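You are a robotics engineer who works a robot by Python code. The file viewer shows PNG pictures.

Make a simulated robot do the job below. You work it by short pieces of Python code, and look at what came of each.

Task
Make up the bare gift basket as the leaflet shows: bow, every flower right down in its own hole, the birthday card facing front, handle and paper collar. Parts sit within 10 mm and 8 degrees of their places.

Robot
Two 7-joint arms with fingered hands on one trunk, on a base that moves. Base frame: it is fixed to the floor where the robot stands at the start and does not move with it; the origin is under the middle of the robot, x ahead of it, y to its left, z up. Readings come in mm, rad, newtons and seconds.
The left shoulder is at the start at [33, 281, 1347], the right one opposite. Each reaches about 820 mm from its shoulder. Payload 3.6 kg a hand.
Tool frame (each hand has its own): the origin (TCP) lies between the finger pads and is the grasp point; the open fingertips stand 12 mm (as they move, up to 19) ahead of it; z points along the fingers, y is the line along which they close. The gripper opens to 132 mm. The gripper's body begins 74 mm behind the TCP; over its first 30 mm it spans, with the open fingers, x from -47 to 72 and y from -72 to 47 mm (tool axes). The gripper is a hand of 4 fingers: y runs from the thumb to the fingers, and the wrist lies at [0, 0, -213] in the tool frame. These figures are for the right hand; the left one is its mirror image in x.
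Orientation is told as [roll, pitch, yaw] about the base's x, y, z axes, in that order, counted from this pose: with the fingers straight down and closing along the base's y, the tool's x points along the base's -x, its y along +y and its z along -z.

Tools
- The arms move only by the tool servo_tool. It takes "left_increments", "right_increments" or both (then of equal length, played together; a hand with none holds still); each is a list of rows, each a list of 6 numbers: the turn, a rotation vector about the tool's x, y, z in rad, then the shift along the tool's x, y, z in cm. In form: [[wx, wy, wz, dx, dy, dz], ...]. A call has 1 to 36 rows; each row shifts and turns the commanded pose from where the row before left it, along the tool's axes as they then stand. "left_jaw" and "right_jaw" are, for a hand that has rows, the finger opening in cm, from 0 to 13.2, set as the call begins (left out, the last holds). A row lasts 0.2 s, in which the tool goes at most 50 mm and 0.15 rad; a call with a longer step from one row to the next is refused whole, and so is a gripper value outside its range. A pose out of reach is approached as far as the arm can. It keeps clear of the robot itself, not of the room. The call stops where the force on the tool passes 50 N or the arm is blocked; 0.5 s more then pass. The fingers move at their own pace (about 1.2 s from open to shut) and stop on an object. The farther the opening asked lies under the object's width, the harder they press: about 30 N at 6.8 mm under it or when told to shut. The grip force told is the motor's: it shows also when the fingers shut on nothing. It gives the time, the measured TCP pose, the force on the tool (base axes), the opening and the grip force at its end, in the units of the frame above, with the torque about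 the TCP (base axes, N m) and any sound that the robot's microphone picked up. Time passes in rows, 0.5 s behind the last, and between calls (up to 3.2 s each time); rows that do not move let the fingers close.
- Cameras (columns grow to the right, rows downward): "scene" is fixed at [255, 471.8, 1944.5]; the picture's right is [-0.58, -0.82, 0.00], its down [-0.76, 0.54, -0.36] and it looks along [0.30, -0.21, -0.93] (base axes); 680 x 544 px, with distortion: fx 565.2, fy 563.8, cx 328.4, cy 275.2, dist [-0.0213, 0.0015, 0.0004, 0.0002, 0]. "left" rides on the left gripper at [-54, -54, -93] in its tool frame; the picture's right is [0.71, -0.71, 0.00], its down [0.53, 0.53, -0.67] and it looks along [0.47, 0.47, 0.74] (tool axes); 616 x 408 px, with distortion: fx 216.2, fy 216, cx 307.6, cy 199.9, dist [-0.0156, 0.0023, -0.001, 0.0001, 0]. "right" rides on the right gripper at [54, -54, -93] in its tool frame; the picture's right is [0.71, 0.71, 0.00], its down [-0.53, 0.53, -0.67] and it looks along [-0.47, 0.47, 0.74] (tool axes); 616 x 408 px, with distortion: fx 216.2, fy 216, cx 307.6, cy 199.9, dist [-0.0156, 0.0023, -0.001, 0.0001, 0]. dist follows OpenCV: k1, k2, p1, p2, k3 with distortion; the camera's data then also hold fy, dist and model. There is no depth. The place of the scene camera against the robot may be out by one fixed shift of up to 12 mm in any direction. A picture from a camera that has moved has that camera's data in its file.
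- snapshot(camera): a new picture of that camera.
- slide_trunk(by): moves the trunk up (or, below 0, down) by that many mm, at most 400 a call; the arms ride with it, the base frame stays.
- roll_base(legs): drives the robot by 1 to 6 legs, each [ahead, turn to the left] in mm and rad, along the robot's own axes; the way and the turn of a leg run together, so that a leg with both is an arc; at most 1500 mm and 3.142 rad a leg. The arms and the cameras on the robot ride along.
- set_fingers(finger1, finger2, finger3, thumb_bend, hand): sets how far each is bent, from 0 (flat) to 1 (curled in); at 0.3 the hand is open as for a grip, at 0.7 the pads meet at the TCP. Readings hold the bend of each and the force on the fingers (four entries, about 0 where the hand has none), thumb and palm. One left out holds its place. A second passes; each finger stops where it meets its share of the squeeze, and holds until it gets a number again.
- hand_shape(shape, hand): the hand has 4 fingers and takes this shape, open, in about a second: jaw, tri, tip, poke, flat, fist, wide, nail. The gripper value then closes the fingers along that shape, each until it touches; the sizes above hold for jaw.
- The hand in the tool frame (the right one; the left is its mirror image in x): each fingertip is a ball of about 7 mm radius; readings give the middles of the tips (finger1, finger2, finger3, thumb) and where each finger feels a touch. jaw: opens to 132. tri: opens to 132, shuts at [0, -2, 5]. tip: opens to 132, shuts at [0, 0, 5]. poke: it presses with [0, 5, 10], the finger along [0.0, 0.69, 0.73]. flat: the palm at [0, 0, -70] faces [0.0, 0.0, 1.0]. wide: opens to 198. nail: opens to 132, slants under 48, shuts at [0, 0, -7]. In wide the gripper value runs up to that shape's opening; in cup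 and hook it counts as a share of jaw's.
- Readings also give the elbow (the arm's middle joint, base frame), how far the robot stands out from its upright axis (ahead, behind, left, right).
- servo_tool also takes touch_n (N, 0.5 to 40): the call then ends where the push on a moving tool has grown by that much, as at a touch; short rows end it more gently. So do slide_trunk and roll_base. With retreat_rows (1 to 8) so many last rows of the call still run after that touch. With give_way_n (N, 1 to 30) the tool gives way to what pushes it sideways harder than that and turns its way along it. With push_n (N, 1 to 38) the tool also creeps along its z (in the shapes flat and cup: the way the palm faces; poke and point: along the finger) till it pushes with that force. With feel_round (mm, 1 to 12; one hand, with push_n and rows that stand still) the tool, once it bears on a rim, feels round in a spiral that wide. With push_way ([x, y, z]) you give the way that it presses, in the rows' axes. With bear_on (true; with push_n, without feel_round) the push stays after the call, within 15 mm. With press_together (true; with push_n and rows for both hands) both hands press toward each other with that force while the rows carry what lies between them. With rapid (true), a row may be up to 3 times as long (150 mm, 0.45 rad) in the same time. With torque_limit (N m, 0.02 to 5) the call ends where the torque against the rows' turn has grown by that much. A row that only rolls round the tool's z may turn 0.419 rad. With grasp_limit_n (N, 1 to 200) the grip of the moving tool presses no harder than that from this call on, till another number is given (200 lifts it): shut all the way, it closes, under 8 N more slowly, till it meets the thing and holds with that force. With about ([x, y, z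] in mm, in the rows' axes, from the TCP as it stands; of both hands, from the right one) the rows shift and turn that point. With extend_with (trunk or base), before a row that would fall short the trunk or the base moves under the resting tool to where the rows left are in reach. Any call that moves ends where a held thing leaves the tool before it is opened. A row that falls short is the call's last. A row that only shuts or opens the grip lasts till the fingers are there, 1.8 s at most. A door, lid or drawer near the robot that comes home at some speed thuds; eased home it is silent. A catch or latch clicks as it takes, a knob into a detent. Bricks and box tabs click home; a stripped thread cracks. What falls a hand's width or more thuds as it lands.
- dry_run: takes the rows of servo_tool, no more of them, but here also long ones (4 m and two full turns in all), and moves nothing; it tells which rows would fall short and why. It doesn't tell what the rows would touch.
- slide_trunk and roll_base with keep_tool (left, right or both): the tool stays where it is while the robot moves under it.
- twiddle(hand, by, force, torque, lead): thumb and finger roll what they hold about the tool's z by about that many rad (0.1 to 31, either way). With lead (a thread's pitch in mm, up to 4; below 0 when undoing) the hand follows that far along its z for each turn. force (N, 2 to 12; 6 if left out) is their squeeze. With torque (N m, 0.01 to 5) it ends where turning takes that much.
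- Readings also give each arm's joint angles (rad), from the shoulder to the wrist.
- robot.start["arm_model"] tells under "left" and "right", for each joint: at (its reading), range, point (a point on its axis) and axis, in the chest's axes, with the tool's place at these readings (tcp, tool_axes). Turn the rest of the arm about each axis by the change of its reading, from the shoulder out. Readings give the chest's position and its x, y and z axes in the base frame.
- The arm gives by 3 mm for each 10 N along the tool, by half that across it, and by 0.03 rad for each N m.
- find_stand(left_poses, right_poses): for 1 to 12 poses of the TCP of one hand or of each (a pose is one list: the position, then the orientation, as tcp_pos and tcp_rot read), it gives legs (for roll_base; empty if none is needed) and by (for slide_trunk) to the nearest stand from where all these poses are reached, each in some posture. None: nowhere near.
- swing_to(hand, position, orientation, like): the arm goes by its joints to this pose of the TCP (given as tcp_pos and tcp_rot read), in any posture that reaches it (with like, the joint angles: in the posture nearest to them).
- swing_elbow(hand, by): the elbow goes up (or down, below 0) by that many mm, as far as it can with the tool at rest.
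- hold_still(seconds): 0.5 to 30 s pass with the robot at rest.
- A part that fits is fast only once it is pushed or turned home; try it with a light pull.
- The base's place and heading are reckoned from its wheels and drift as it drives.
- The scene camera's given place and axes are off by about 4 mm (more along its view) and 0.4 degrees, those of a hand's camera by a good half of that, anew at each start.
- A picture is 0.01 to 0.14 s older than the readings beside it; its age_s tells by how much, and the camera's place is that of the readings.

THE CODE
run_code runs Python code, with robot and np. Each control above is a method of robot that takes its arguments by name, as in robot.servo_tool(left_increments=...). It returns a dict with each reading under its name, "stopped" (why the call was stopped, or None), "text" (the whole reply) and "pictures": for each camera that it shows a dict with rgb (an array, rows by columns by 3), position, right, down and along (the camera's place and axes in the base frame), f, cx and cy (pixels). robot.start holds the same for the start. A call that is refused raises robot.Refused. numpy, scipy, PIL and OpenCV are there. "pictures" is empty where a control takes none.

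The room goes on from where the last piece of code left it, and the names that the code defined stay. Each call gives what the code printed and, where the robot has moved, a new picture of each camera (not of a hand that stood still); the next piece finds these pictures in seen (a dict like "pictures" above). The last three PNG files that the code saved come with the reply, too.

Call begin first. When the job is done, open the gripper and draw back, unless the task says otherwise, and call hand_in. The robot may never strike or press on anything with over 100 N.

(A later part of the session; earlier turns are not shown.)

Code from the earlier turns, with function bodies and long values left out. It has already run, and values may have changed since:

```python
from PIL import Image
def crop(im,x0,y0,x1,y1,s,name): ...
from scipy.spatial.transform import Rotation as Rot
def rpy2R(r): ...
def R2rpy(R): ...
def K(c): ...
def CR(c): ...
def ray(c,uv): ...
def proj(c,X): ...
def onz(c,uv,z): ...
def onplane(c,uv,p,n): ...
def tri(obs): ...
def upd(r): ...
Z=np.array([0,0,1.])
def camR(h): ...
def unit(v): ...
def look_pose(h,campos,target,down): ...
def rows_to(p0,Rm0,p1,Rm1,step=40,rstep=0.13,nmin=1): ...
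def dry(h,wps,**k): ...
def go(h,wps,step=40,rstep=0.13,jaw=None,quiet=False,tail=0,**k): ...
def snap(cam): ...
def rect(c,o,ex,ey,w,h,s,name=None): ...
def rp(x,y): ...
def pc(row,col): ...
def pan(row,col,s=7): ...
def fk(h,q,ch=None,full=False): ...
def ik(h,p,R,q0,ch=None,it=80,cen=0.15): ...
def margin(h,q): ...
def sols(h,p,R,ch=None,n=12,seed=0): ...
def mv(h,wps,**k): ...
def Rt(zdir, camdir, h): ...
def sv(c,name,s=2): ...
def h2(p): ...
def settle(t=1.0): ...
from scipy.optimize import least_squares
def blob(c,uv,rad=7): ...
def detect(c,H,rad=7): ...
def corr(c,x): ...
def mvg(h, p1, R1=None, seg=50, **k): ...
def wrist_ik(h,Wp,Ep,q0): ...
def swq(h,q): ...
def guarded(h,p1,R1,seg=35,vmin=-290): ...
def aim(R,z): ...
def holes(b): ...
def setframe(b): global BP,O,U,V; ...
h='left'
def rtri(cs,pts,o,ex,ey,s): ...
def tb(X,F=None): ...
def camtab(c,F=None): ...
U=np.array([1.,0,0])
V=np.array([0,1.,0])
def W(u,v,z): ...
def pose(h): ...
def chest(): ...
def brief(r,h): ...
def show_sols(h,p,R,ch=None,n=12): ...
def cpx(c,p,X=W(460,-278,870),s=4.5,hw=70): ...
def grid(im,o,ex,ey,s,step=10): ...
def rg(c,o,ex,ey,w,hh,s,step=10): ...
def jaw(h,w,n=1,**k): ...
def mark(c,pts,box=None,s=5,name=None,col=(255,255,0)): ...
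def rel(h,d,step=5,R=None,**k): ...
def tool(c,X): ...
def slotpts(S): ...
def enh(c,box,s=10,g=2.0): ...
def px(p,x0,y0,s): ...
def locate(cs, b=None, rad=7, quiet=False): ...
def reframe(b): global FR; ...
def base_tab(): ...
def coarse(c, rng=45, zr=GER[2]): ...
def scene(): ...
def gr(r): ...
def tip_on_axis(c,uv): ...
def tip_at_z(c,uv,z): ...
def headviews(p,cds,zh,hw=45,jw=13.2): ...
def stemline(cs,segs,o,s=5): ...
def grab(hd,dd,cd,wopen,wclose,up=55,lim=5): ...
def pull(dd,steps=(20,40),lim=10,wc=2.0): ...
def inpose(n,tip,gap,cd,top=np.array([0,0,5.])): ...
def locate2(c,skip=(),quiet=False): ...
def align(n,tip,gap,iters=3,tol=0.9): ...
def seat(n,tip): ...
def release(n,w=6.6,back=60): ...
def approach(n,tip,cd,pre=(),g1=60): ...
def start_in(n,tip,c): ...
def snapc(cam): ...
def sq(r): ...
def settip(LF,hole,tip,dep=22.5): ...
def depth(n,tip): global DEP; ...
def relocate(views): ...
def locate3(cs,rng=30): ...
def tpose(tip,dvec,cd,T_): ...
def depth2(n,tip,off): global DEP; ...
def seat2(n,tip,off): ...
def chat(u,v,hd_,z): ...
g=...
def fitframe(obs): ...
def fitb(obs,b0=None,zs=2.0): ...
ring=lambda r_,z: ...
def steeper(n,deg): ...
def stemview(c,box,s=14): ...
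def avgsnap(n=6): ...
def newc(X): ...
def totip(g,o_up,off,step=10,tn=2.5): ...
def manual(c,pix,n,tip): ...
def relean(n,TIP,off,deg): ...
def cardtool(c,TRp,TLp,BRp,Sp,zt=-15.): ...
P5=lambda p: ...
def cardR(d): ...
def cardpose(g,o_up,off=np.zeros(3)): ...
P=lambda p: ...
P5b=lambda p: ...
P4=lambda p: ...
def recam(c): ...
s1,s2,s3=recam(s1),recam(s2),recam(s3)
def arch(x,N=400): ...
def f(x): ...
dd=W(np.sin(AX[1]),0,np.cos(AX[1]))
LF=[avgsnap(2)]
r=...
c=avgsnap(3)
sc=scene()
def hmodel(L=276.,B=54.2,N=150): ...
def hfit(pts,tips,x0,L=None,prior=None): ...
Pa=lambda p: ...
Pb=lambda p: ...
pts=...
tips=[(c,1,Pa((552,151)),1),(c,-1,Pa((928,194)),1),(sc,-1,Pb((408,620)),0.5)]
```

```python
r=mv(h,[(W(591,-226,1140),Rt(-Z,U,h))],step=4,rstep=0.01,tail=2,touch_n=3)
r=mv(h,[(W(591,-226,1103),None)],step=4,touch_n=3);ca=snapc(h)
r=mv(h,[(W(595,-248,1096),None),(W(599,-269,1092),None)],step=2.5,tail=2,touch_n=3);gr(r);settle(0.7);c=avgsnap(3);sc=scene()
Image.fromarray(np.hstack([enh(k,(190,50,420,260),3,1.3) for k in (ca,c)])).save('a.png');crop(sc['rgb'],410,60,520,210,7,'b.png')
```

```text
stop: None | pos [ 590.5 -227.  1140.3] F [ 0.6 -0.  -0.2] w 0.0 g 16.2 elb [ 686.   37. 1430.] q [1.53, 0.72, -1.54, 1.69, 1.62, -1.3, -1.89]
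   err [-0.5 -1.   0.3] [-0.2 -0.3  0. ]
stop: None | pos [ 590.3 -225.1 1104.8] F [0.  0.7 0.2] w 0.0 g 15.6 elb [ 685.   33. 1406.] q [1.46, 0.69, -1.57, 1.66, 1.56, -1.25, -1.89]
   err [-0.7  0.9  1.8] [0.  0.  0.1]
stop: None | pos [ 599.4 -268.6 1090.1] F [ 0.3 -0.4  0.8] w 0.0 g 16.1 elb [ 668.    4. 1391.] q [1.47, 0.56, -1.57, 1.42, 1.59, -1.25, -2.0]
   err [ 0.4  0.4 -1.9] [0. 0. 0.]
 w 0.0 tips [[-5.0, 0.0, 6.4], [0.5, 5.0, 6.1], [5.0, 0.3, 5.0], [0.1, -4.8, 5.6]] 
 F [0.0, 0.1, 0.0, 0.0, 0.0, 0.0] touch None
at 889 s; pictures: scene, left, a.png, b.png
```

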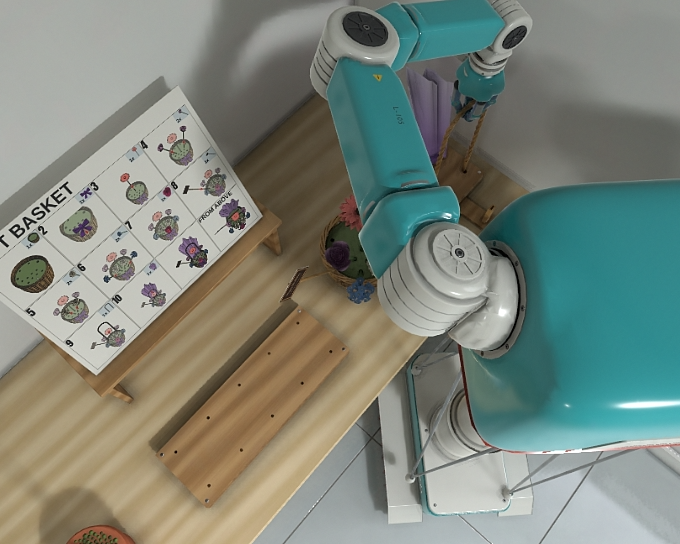

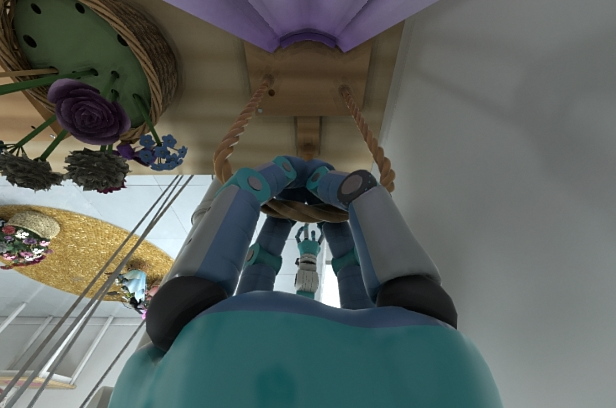

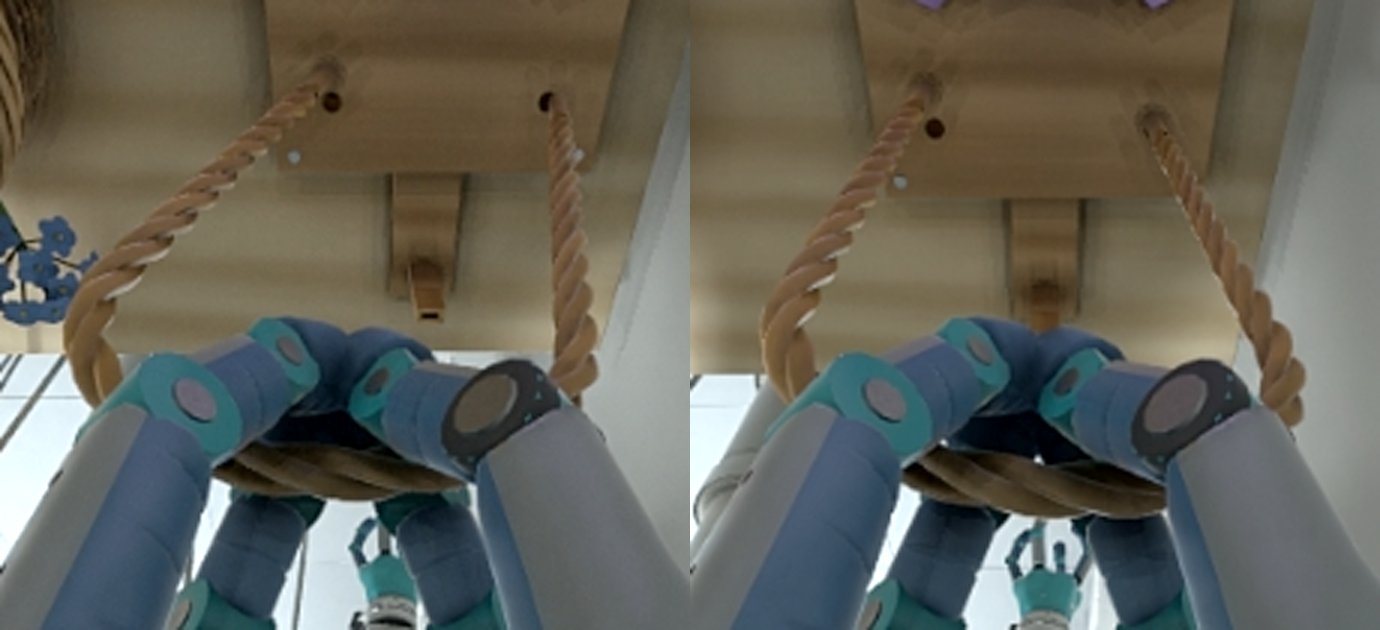

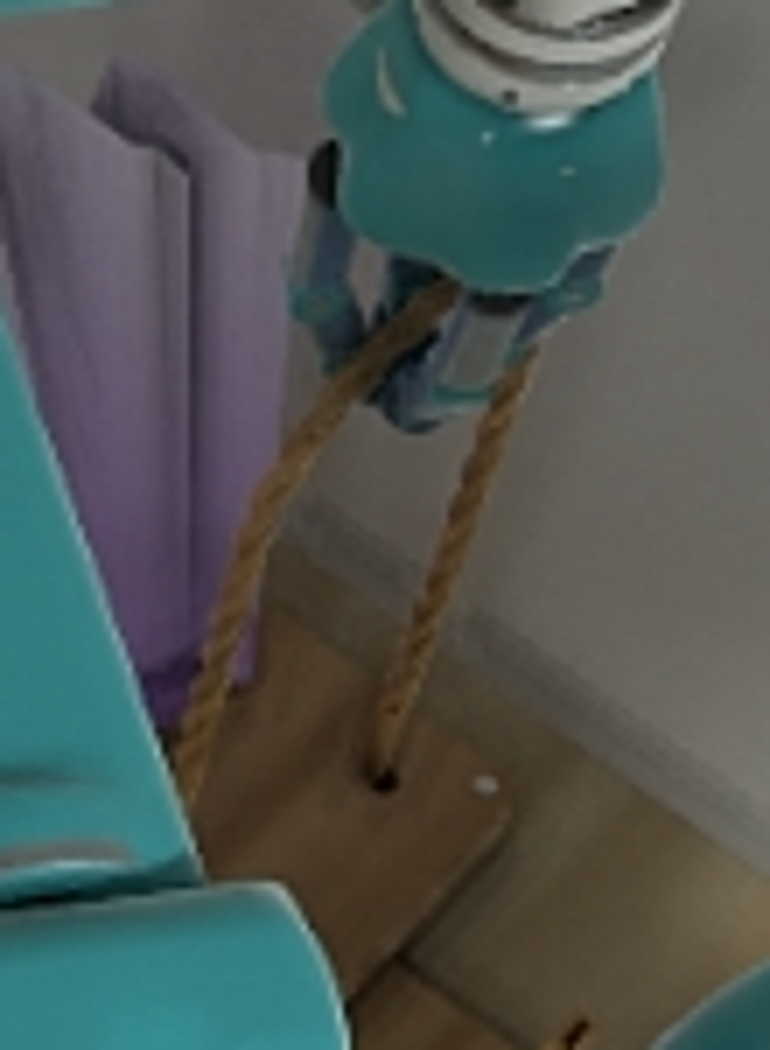

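```python
P3=lambda p: px(p,190,50,3)
tl=onz(c,P3((236,90)),833.5);tr=onz(c,P3((464,123)),833.5);print(tl,tr,np.linalg.norm(tl-tr),onz(c,P3((244,128)),832.5))
print(tip_at_z(c,P3((90,330)),35),tip_at_z(c,P3((593,390)),35))
pts=[(c,P3(p)) for p in [(170,190),(122,260),(90,335),(520,220),(570,310),(593,390),(345,488)]]
tips=[(c,1,P3((236,90)),1),(c,-1,P3((464,123)),1)]
pr=lambda x:[( (Rot.from_rotvec(x[3:6]).apply(W(0,56.2*sg,-x[6]))+x[:3])[2]-833.5)*2 for sg in (1,-1)]
x,T=hfit(pts,tips,np.r_[pose(h)[0]+Z*15,0,0,-0.14,275],prior=pr);print(c['tp'],tool(c,x[:3]))
```

```text
[ 598.5 -213.4  833.5] [ 583.6 -325.4  833.5] 112.99148135393672 [ 581.1 -215.2  832.5]
[-41.3  42.7  35. ] [ 54.  -28.9  35. ]
top [ 600.5 -268.7 1107.5] rot [-0.2  1.8 -6.9] L 274.2 tips [array([ 598.4, -213.2,  833.2]), array([ 585. , -324.8,  833.8])] res 1.3
[ 599.6 -268.9 1090.6] [ -0.8  -0.6 -16.9]
at 889 s; pictures: none, as the robot has not moved
```

```python
r=rel(h,Z*12,step=2,touch_n=3,quiet=True);r=rel(h,Z*18,step=3,touch_n=3,tail=3);c=avgsnap(2);settle(1.5);cb=avgsnap(3);sc=scene()
Image.fromarray(np.vstack([enh(k,(200,55,410,230),5,1.3) for k in (cb,)]+[enh(c,(200,55,410,110),5,1.3)])).save('a.png');crop(sc['rgb'],410,60,520,210,7,'b.png')
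```

```text
stop: None | pos [ 599.1 -269.8 1119.7] F [ 0.1 -0.2  0.7] w 0.0 g 16.1 elb [ 668.    5. 1407.] q [1.51, 0.59, -1.54, 1.46, 1.62, -1.3, -2.0]
   err [-1.3 -1.3 -1.4] [0. 0. 0.]
at 894 s; pictures: scene, left, a.png, b.png
```

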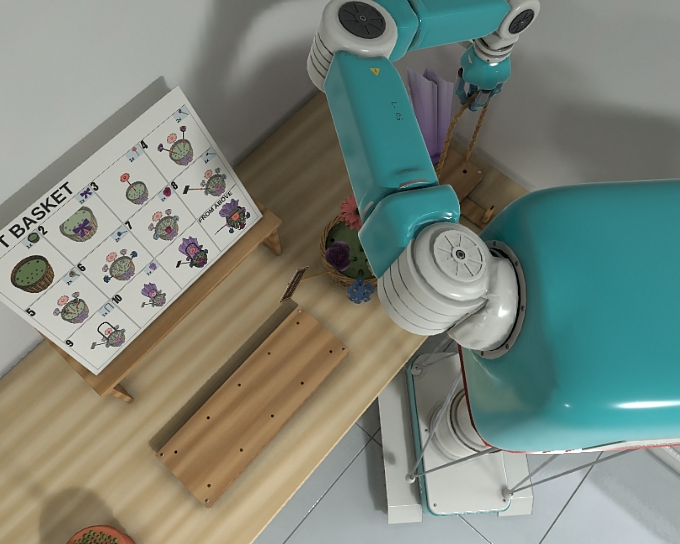

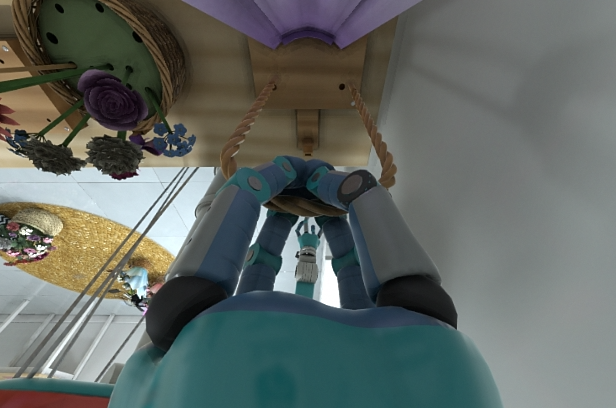

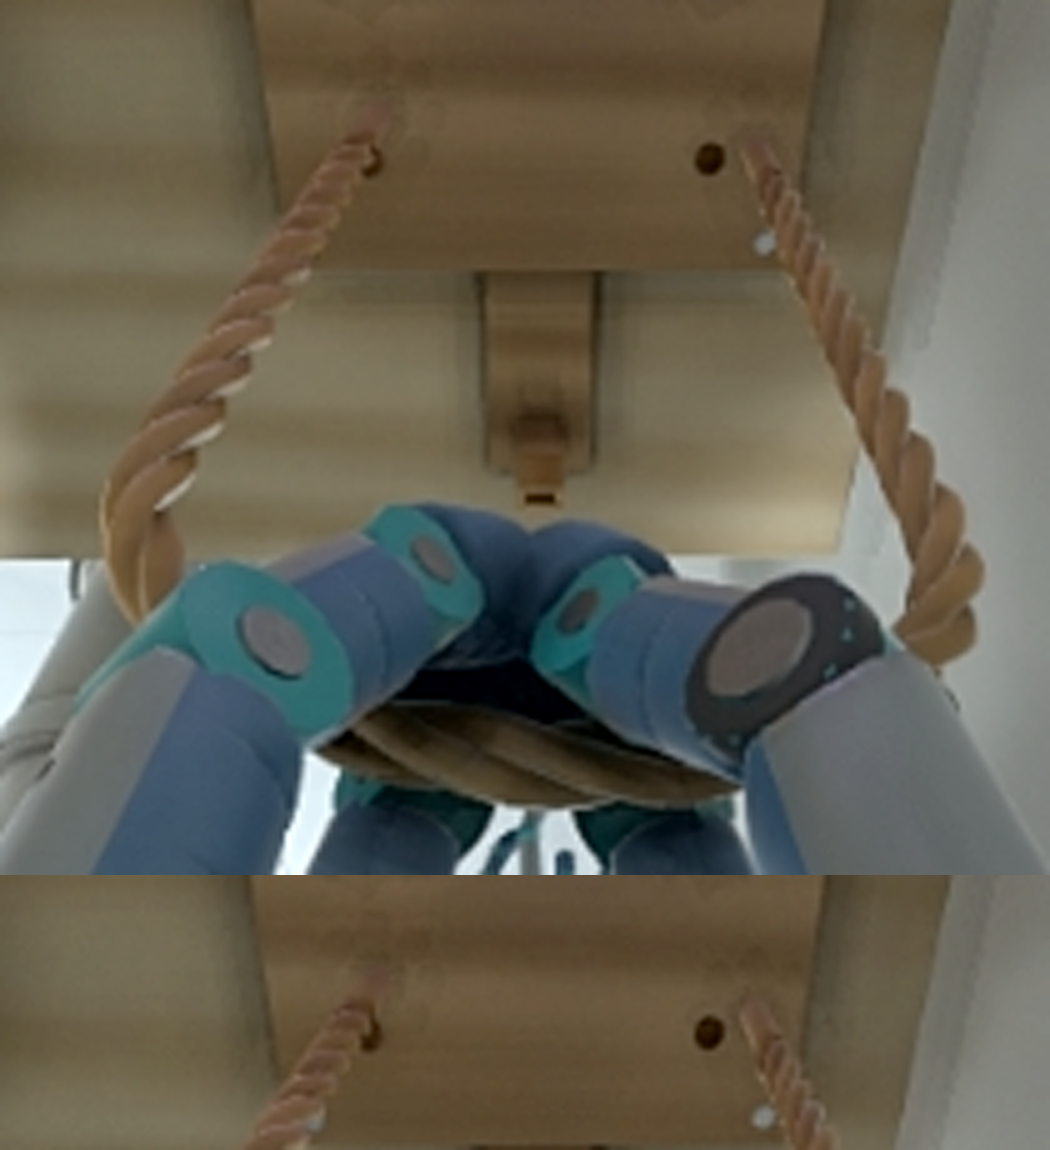

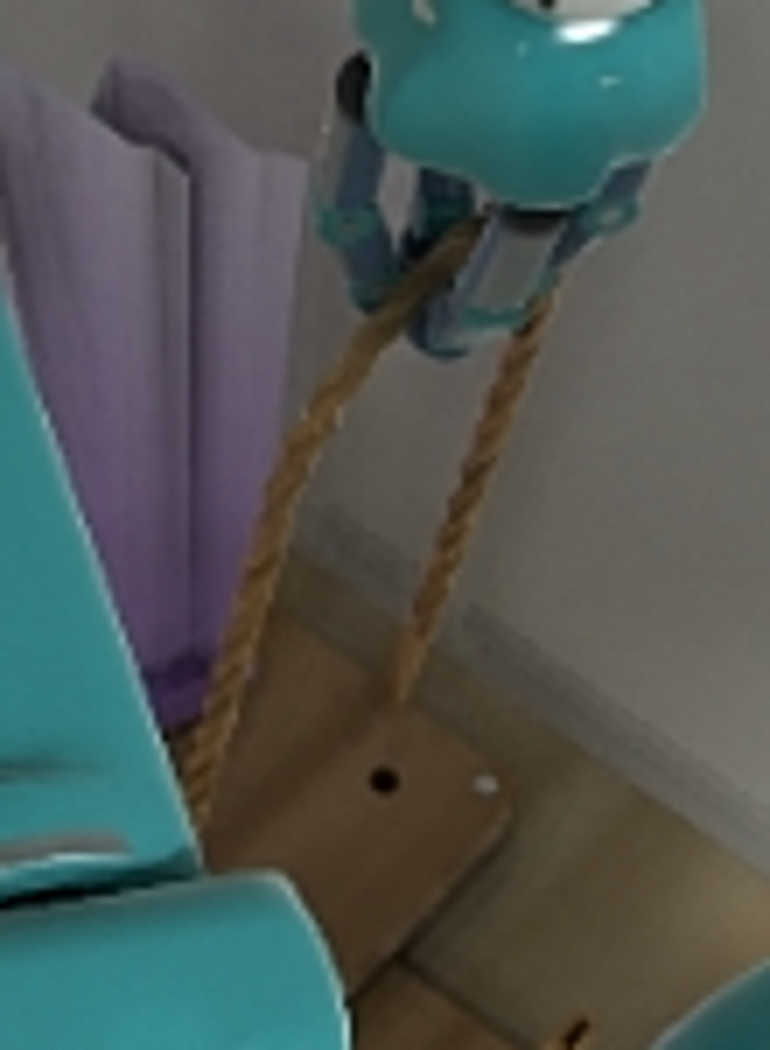

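```python
c=cb;Pa=lambda p: px(p,200,55,5);Pb=lambda p: px(p,410,60,7)
pts=[(c,Pa(p)) for p in [(300,230),(220,360),(150,480),(140,560),(820,270),(890,420),(945,560),(545,762)]]+[(sc,Pb(p)) for p in [(200,790),(270,520),(330,400),(455,535),(520,350)]]
tips=[(c,1,Pa((376,117)),0.7),(c,-1,Pa((748,143)),0.7),(sc,-1,Pb((403,697)),0.3)]
x,T=hfit(pts,tips,np.r_[pose(h)[0]+Z*10,0,0,-0.12,274.2],L=274.2);print(c['tp'],tool(c,x[:3]))
HX=x.copy()
# collar outline from earlier views
print(tri([(s3,h2((650,166))),(s2,h2((575,26)))]),tri([(s3,h2((642,270))),(s2,h2((712,28)))]))
print(tri([(s1,h2((918,137))),(s3,h2((650,166)))]))
for nm,p,q in (('purR',(769,238),(257,88)),): print(nm,tri([(s1,h2(p)),(s2,h2(q))]))
print('ger',onz(s1,h2((606,229)),1050),onz(s1,h2((612,129)),1045),onz(s1,h2((524,232)),1045),onz(s1,h2((694,238)),1045),'purL',onz(s1,h2((468,232)),1003))
Image.fromarray(mark(s3,[W(665,-200,915),W(680,-190,950),W(700,-180,1000)],(300,40,440,230),5)).save('a.png')
```

```text
top [ 596.7 -269.1 1130.9] rot [-1.9  0.1 -3.5] L 274.2 tips [array([ 599.2, -222.3,  855. ]), array([ 592.4, -334.4,  858.8])] res 1.8
[ 599.5 -269.3 1121.3] [ 1.8  2.  -9.6]
(array([ 635. , -223.3,  842.7]), array([0.1, 0.1])) (array([ 635.1, -323. ,  826.3]), array([0.4, 0.4]))
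(array([ 636.5, -217.4,  880.5]), array([5., 5.]))
purR (array([ 611.9,  -86.9, 1002. ]), array([1.3, 1.3]))
ger [ 631.4    3.6 1050. ] [ 668.8    1.6 1045. ] [ 627.4   41.1 1045. ] [ 626.3  -36.7 1045. ] purL [ 610.7   80.9 1003. ]
at 894 s; pictures: a.png
```

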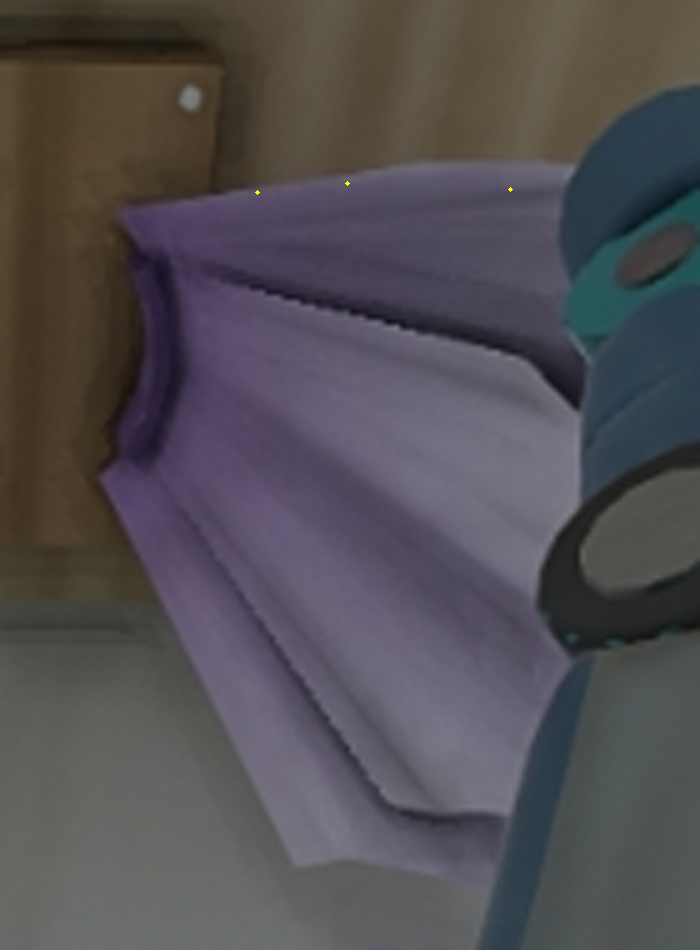

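```python
from scipy.interpolate import PchipInterpolator
def RY(deg): return Rot.from_euler('z',deg,degrees=True).as_matrix()@Rt(-Z,U,h)
def yawnow():
    Q=pose(h)[1]@Rt(-Z,U,h).T;return np.degrees(Rot.from_matrix(Q).as_rotvec()[2])
def smooth(wps,N=34,Rf=None,**k):
    Rf=Rf or RY
    pts=np.array([np.r_[pose(h)[0],yawnow() if Rf is RY else 0]]+[np.array(w_,float) for w_ in wps]);s=np.r_[0,np.cumsum(np.linalg.norm(np.diff(pts,axis=0),axis=1))]
    f=PchipInterpolator(s,pts);t=np.arange(1,N+1)/N;e=(0.5-0.5*np.cos(np.pi*t))*s[-1];Pq=f(e)
    w=[(q[:3],Rf(q[3])) for q in Pq]
    return mv(h,w,step=50,**k)
print(dry(h,[(W(600,-270,1187),RY(0)),(W(650,-150,1187),RY(-20)),(W(692,-2,1187),RY(4)),(W(650,2,1187),RY(4)),(W(650,2,1100),RY(4))])['text'])
r=smooth([(600,-268,1187,0)],N=12)
r=smooth([(625,-215,1187,-12),(650,-155,1187,-16)],N=22,tail=2);c=avgsnap(2)
sv(c,'a.png')
```

```text
every row is in reach
left fingertips at the last pose, as now bent (base frame): [[638.0, 137.0, 1097.0], [630.0, 135.0, 1097.0], [632.0, 127.0, 1098.0], [639.0, 130.0, 1097.0]]
stop: None | pos [ 599.6 -266.8 1188.2] F [-0.5 -0.6 -0.3] w 0.0 g 15.3 elb [ 670.   13. 1448.] q [1.61, 0.64, -1.49, 1.48, 1.72, -1.4, -2.01]
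   err [-0.4  1.2  1.2] [0.2 0.1 0.1]
stop: None | pos [ 652.2 -155.  1186.9] F [ 0.5 -0.2 -0.3] w 0.0 g 16.1 elb [ 712.  122. 1455.] q [1.53, 1.02, -1.48, 1.84, 1.69, -1.37, -2.32]
   err [ 2.2 -0.  -0.1] [0.  0.2 0.2]
at 902 s; pictures: scene, left, a.png
```

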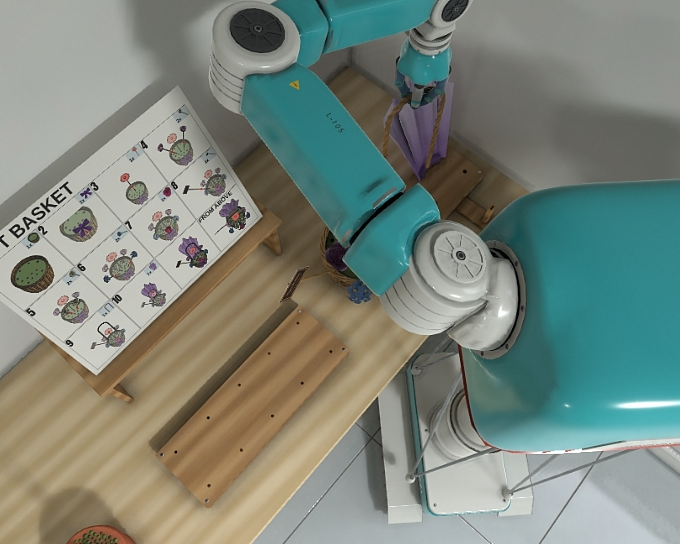

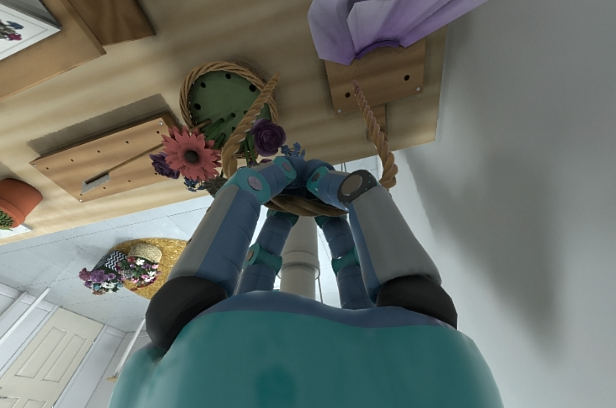

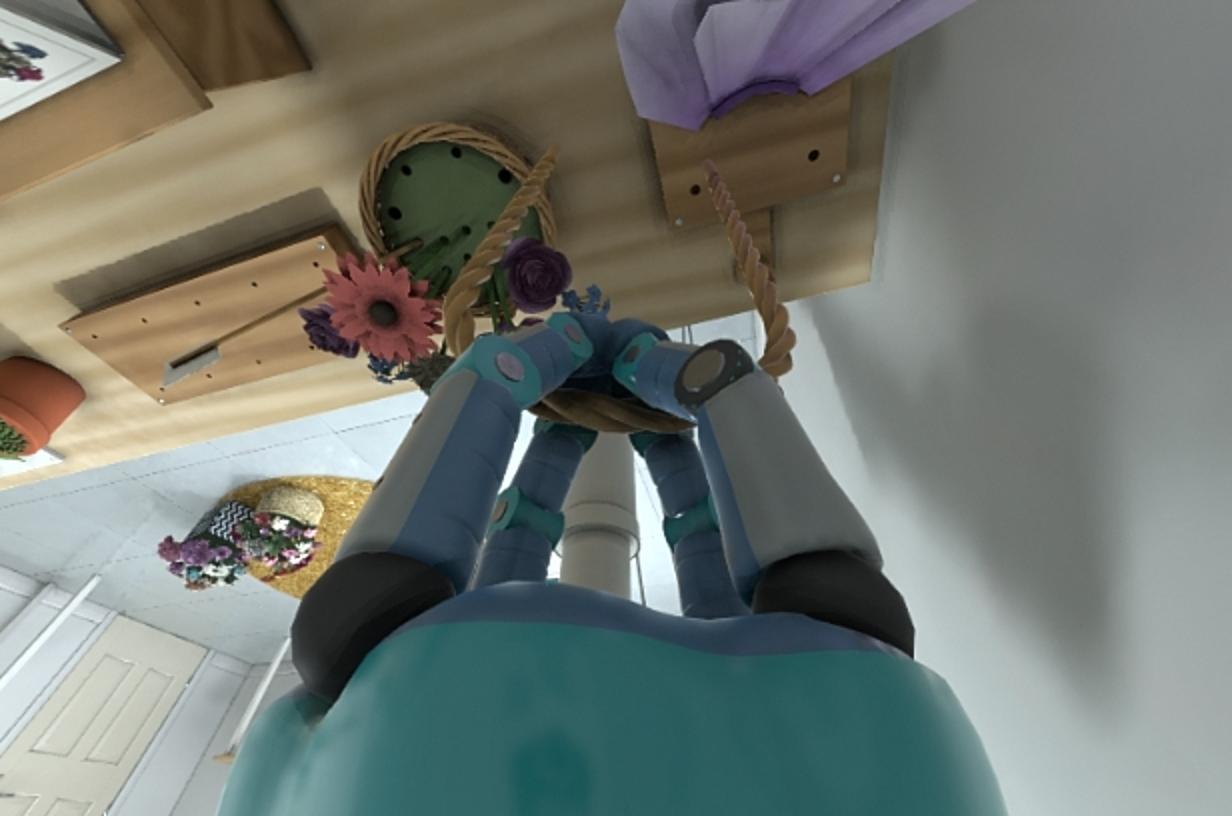

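```python
G_,res=tri([(c,h2((382,313))),(s1,h2((606,229)))]);print(G_,res,onz(s1,h2((612,129)),G_[2]),onz(c,h2((372,252)),G_[2]))
print(tri([(c,h2((536,273))),(s1,h2((769,238)))]))
r=smooth([(684,-90,1187,-10),(694,-30,1187,0),(692,2,1187,3.5)],N=26,tail=3);settle(1.0);c=avgsnap(3)
Image.fromarray(enh(c,(200,35,410,230),5,1.3)).save('a.png')
```

```text
[ 628.4    3.8 1040.9] [0.4 0.4] [ 668.     1.6 1040.9] [ 664.8  -15.4 1040.9]
(array([609.9, -87.5, 999.5]), array([0.4, 0.4]))
stop: None | pos [ 691.8    2.8 1186.7] F [-0.4 -0.1  0.4] w 0.0 g 15.6 elb [ 690.  279. 1478.] q [1.4, 1.53, -1.49, 2.16, 1.66, -1.3, -2.19]
   err [-0.2  0.8 -0.3] [-0.1 -0.1 -0.1]
at 909 s; pictures: scene, left, a.png
```

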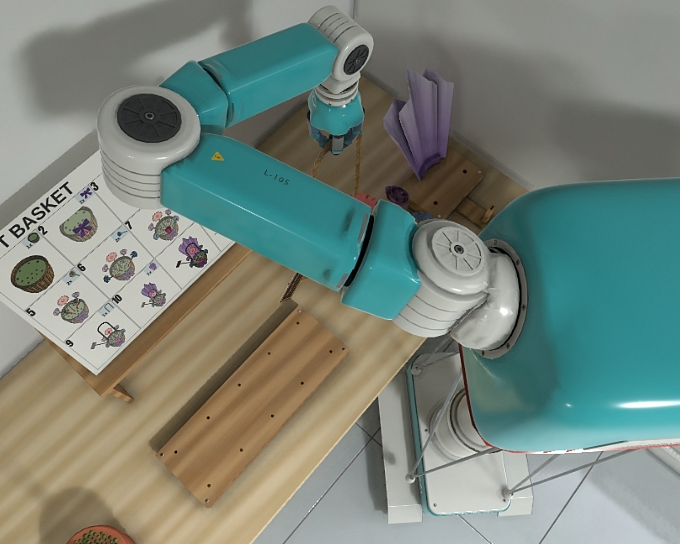

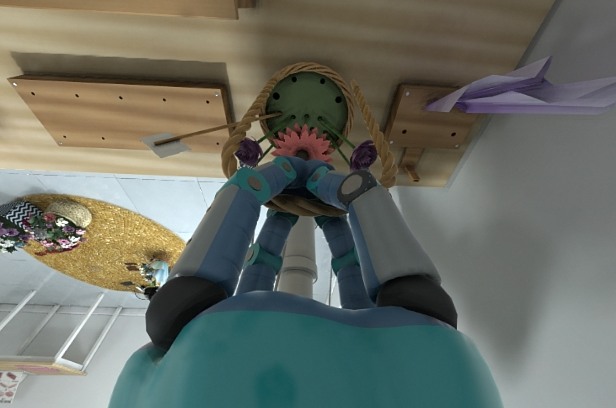

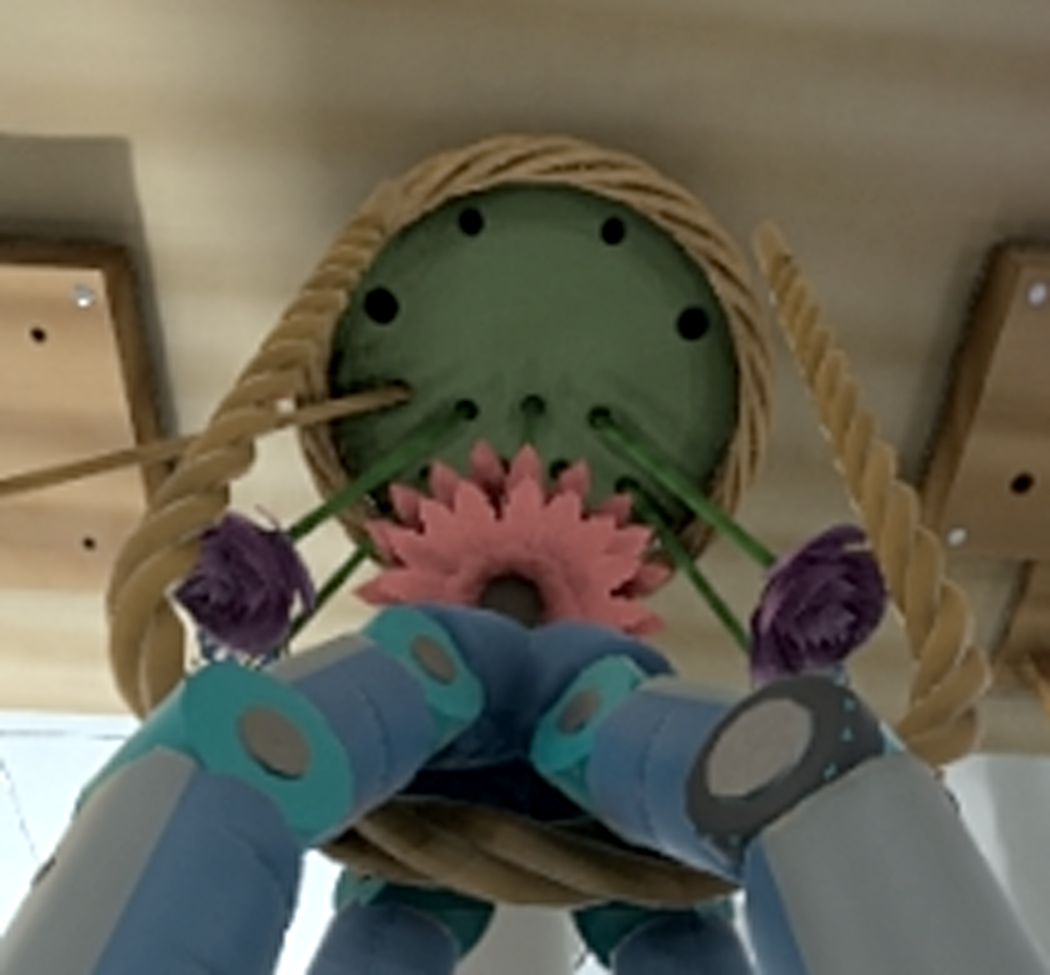

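```python
Pa=lambda p: px(p,200,35,5)
BPOSE=fitb([(c,k,Pa(p)) for k,p in dict(colL=(470,221),colR=(613,230),hanL=(381,305),hanR=(693,323),ger=(534,405),purL=(466,409),purR=(599,419)).items()]);HB=holes(BPOSE)
def hprior(c): return lambda x: [(tool(c,x[:3])[2]+9.6)/0.7,(tool(c,x[:3])[0]+tool(c,x[:3])[1]-3)/2]
pts=[(c,Pa(p)) for p in [(318,305),(240,420),(165,540),(145,660),(830,370),(895,510),(950,650),(545,860)]]
tips=[(c,1,Pa((388,194)),0.7),(c,-1,Pa((766,237)),1)]
x,T=hfit(pts,tips,np.r_[pose(h)[0]+Z*10,-0.03,0,0,274.2],L=274.2,prior=hprior(c));print(c['tp'],tool(c,x[:3]));print(HB[2],HB[3])
```

```text
basket [ 9.9 15.9 -1.5] yaw 0.13 res 0.8 0.4
top [ 689.2    0.4 1197.9] rot [-2.5 -0.4 -1.5] L 274.2 tips [array([692.3,  44.8, 921.6]), array([689.4, -67.5, 926.4])] res 1.0
[ 690.7    0.4 1187.8] [  1.    1.2 -10.1]
[646.8  54.6 871. ] [647.1 -57.8 871. ]
at 909 s; pictures: none, as the robot has not moved
```

```python
def hcorr(T):
    m=(T[0]+T[1])/2;mh=(HB[2]+HB[3])/2;dy=np.degrees(np.arctan2(*(HB[2]-HB[3])[1::-1])-np.arctan2(*(T[0]-T[1])[1::-1]));print('shift',(mh-m)[:2],'yaw %.2f'%dy,'gap L %.1f R %.1f'%(T[0][2]-HB[2][2],T[1][2]-HB[3][2]));return (mh-m)*[1,1,0],dy
sh,dy=hcorr(T);p=pose(h)[0];y0=yawnow()
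r=smooth([np.r_[p+sh*0.8-Z*4,y0+dy*0.8],np.r_[p+sh-Z*18,y0+dy],np.r_[p+sh-Z*33,y0+dy]],N=20,tail=3);settle(1.0);c=avgsnap(4)
Image.fromarray(enh(c,(200,35,410,230),5,1.3)).save('a.png');Image.fromarray(enh(c,(255,55,365,105),12,1.5)).save('b.png')
```

```text
shift [-43.9   9.8] yaw 1.62 gap L 50.6 R 55.4
stop: None | pos [ 649.2   10.7 1154.8] F [0.4 0.8 0.2] w 0.0 g 16.5 elb [ 693.  281. 1468.] q [1.36, 1.52, -1.55, 2.32, 1.54, -1.22, -1.99]
   err [ 1.3 -1.8  1.1] [-0.  -0.  -0.1]
at 915 s; pictures: scene, left, a.png, b.png
```

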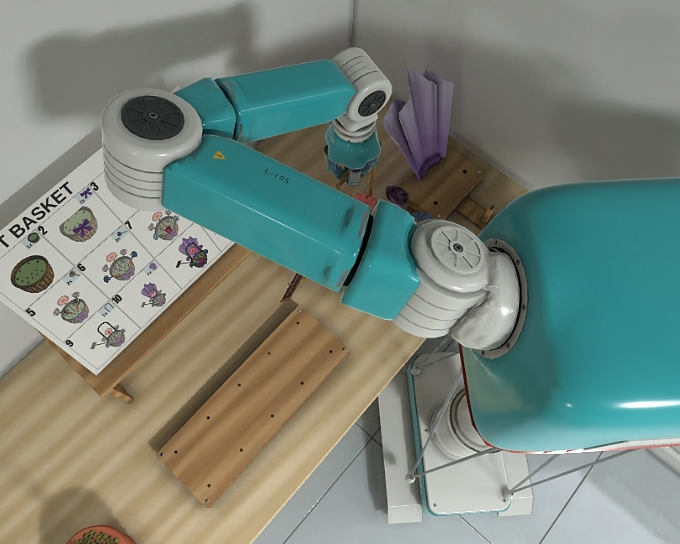

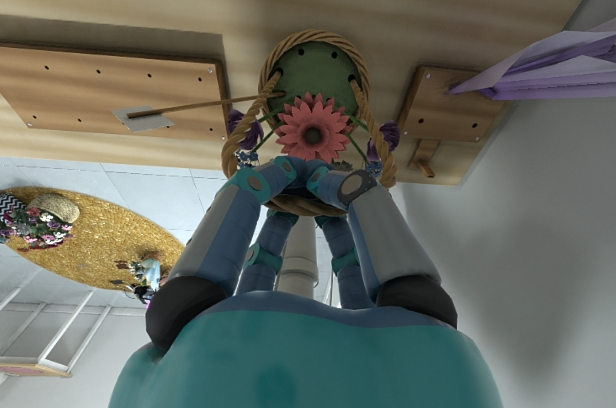

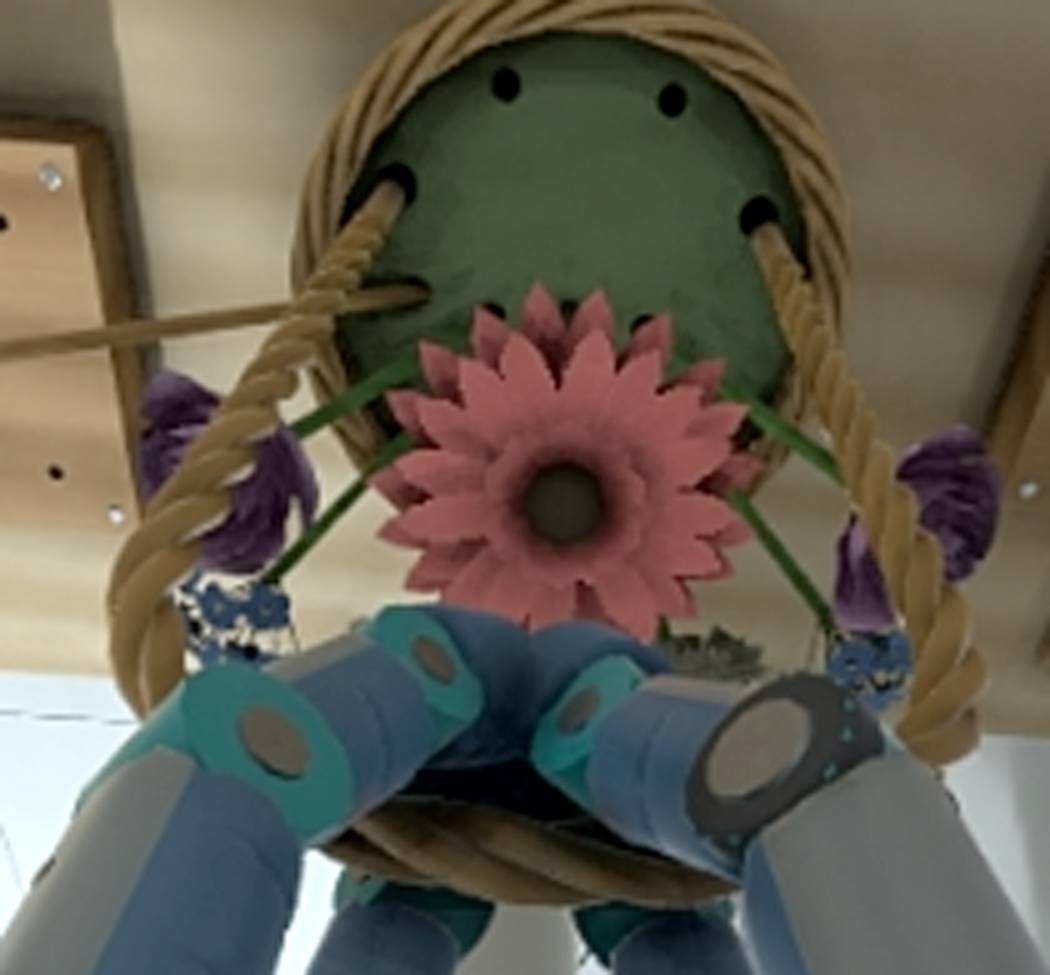

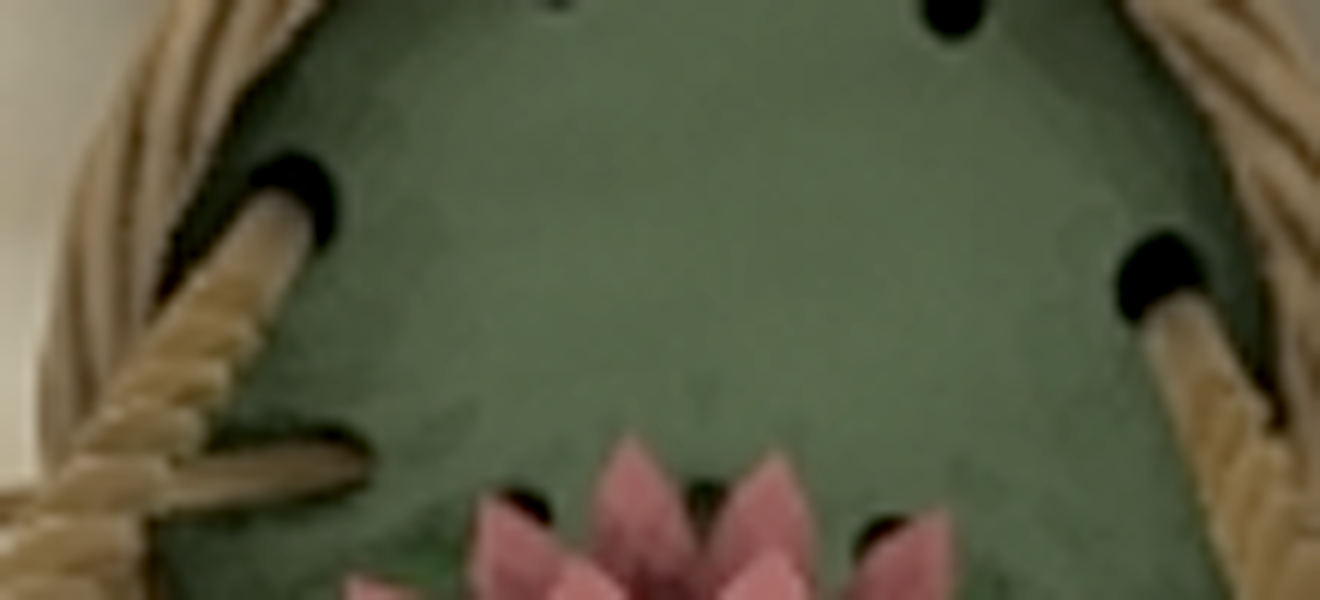

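```python
P12=lambda p: px(p,255,55,12)
BPOSE=fitb([(c,'colL',Pa((506,84))),(c,'colR',Pa((672,100))),(c,'hanL',P12((292,202))),(c,'hanR',P12((1162,281)))]);HB=holes(BPOSE)
pts=[(c,Pa(p)) for p in [(318,305),(240,420),(165,540),(145,660),(830,370),(895,510),(950,650),(545,860)]]
tips=[(c,1,P12((280,220)),2),(c,-1,P12((1173,320)),2)]
x,T=hfit(pts,tips,np.r_[pose(h)[0]+Z*10,-0.04,0,0,274.2],L=274.2,prior=hprior(c))
sh,dy=hcorr(T);p=pose(h)[0];y0=yawnow();g=T[0][2]-HB[2][2]
r=smooth([np.r_[p+sh-Z*(g-5),y0+dy]],N=8,tail=3);settle(1.0);c=avgsnap(4)
Image.fromarray(enh(c,(255,55,365,105),12,1.5)).save('b.png')
```

```text
basket [11.3 16.7 -0.6] yaw 0.15 res 0.3 0.2
code4:10: RuntimeWarning: invalid value encountered in divide
  def unit(v): v=np.array(v,float);return v/np.linalg.norm(v)
Traceback (most recent call last):
  File "code164", line 5, in <module>
    x,T=hfit(pts,tips,np.r_[pose(h)[0]+Z*10,-0.04,0,0,274.2],L=274.2,prior=hprior(c))
        ~~~~^^^^^^^^^^^^^^^^^^^^^^^^^^^^^^^^^^^^^^^^^^^^^^^^^^^^^^^^^^^^^^^^^^^^^^^^^
  File "code155", line 16, in hfit
    s=least_squares(f,x0,x_scale=[1,1,1,.005,.005,.005,1],diff_step=None);x=s.x;Q=Rot.from_rotvec(x[3:6]).as_matrix();LL=x[6] if L is None else L
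ValueError: Residuals are not finite in the initial point.
at 915 s; pictures: none, as the robot has not moved
```

```python
def hmodel(L=276.,B=54.2,N=150):
    t=np.linspace(0,np.pi,N);zz=np.linspace(-L,-B-1.2,N)
    loc=np.vstack([np.c_[56.2*np.cos(t),-B+B*np.sin(t)],np.c_[np.full(N,56.2),zz],np.c_[np.full(N,-56.2),zz]])
    return np.c_[np.zeros(len(loc)),loc]
x,T=hfit(pts,tips,np.r_[pose(h)[0]+Z*10,-0.04,0,0,274.2],L=274.2,prior=hprior(c))
sh,dy=hcorr(T);p=pose(h)[0];y0=yawnow();g=T[0][2]-HB[2][2]
assert np.linalg.norm(sh)<6 and abs(dy)<3 and 8<g<25
r=smooth([np.r_[p+sh-Z*(g-5),y0+dy]],N=8,tail=3);settle(1.0);c=avgsnap(4)
Image.fromarray(enh(c,(255,55,365,105),12,1.5)).save('b.png')
```

```text
top [ 646.5   11.5 1165.5] rot [-2.4 -0.6 -0.2] L 274.2 tips [array([649.6,  56.2, 889.3]), array([649.2, -56.1, 893.9])] res 1.8
shift [-1.  -0.8] yaw 0.37 gap L 17.3 R 22.0
stop: None | pos [ 647.9   10.5 1141.4] F [-0.1 -0.3  0. ] w 0.0 g 16.0 elb [ 696.  276. 1462.] q [1.34, 1.5, -1.56, 2.31, 1.5, -1.2, -1.97]
   err [-0.3  0.5 -1.1] [ 0.1 -0.2  0.1]
at 918 s; pictures: scene, left, b.png
```

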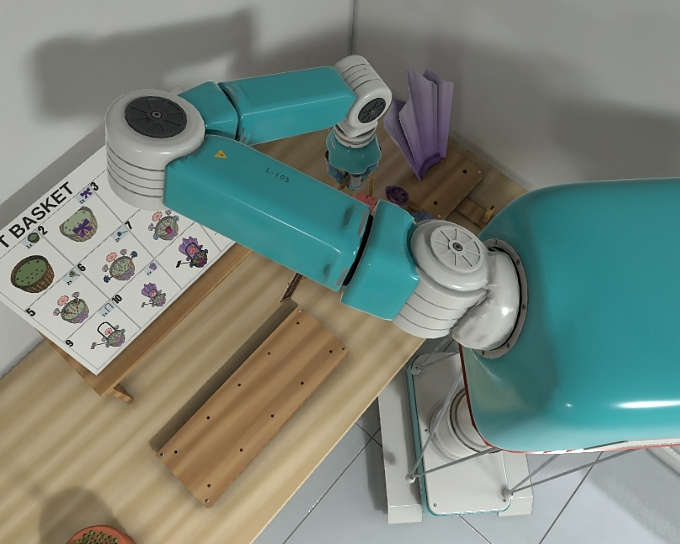

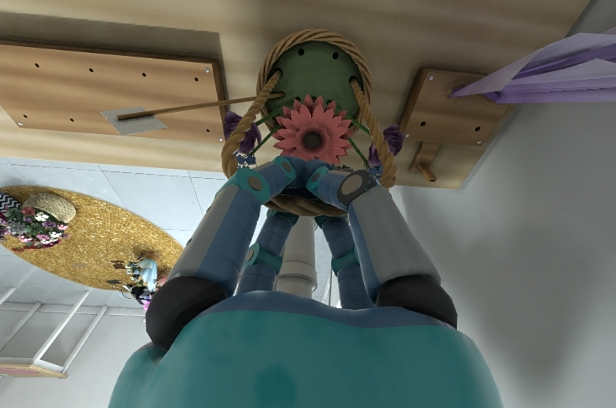

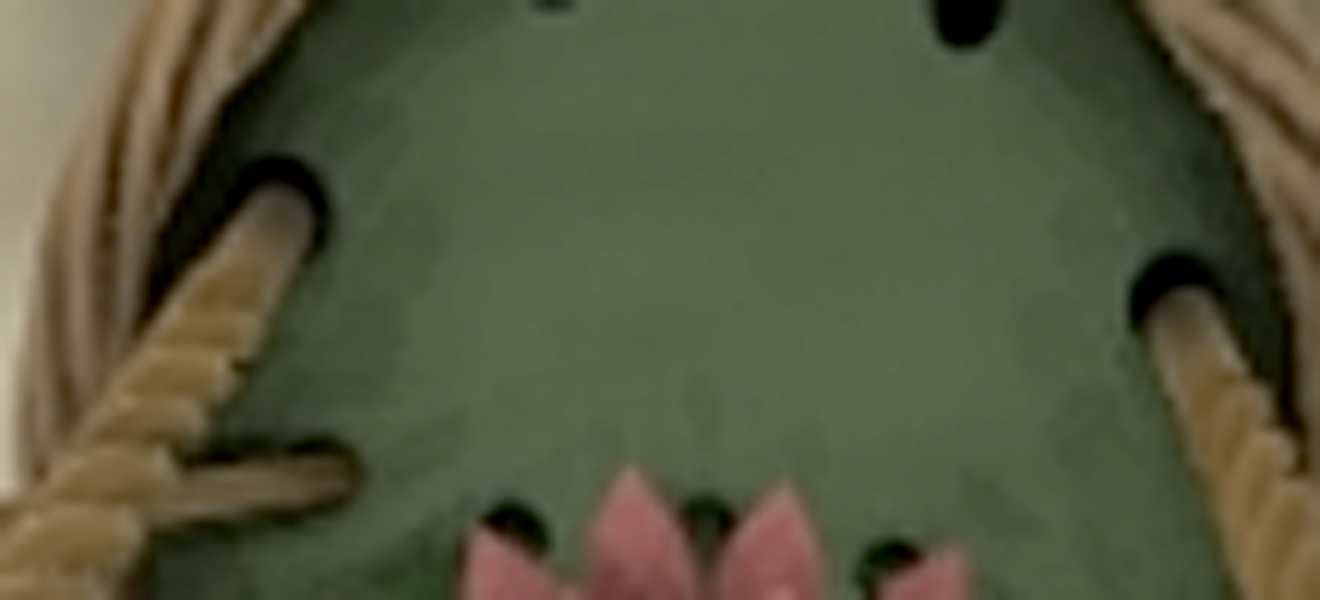

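```python
p=pose(h)[0];y0=yawnow()
r=smooth([np.r_[p-Z*20-V*1.0,y0]],N=12,tail=2);c=avgsnap(3)
Image.fromarray(enh(c,(200,35,410,230),5,1.3)).save('a.png')
```

```text
stop: None | pos [ 646.6    9.4 1121.4] F [ 0.2  0.6 -0.1] w 0.0 g 16.2 elb [ 701.  270. 1451.] q [1.29, 1.46, -1.58, 2.29, 1.44, -1.17, -1.95]
   err [-1.1 -0.6  0.5] [ 0.1 -0.2  0. ]
at 921 s; pictures: scene, left, a.png
```

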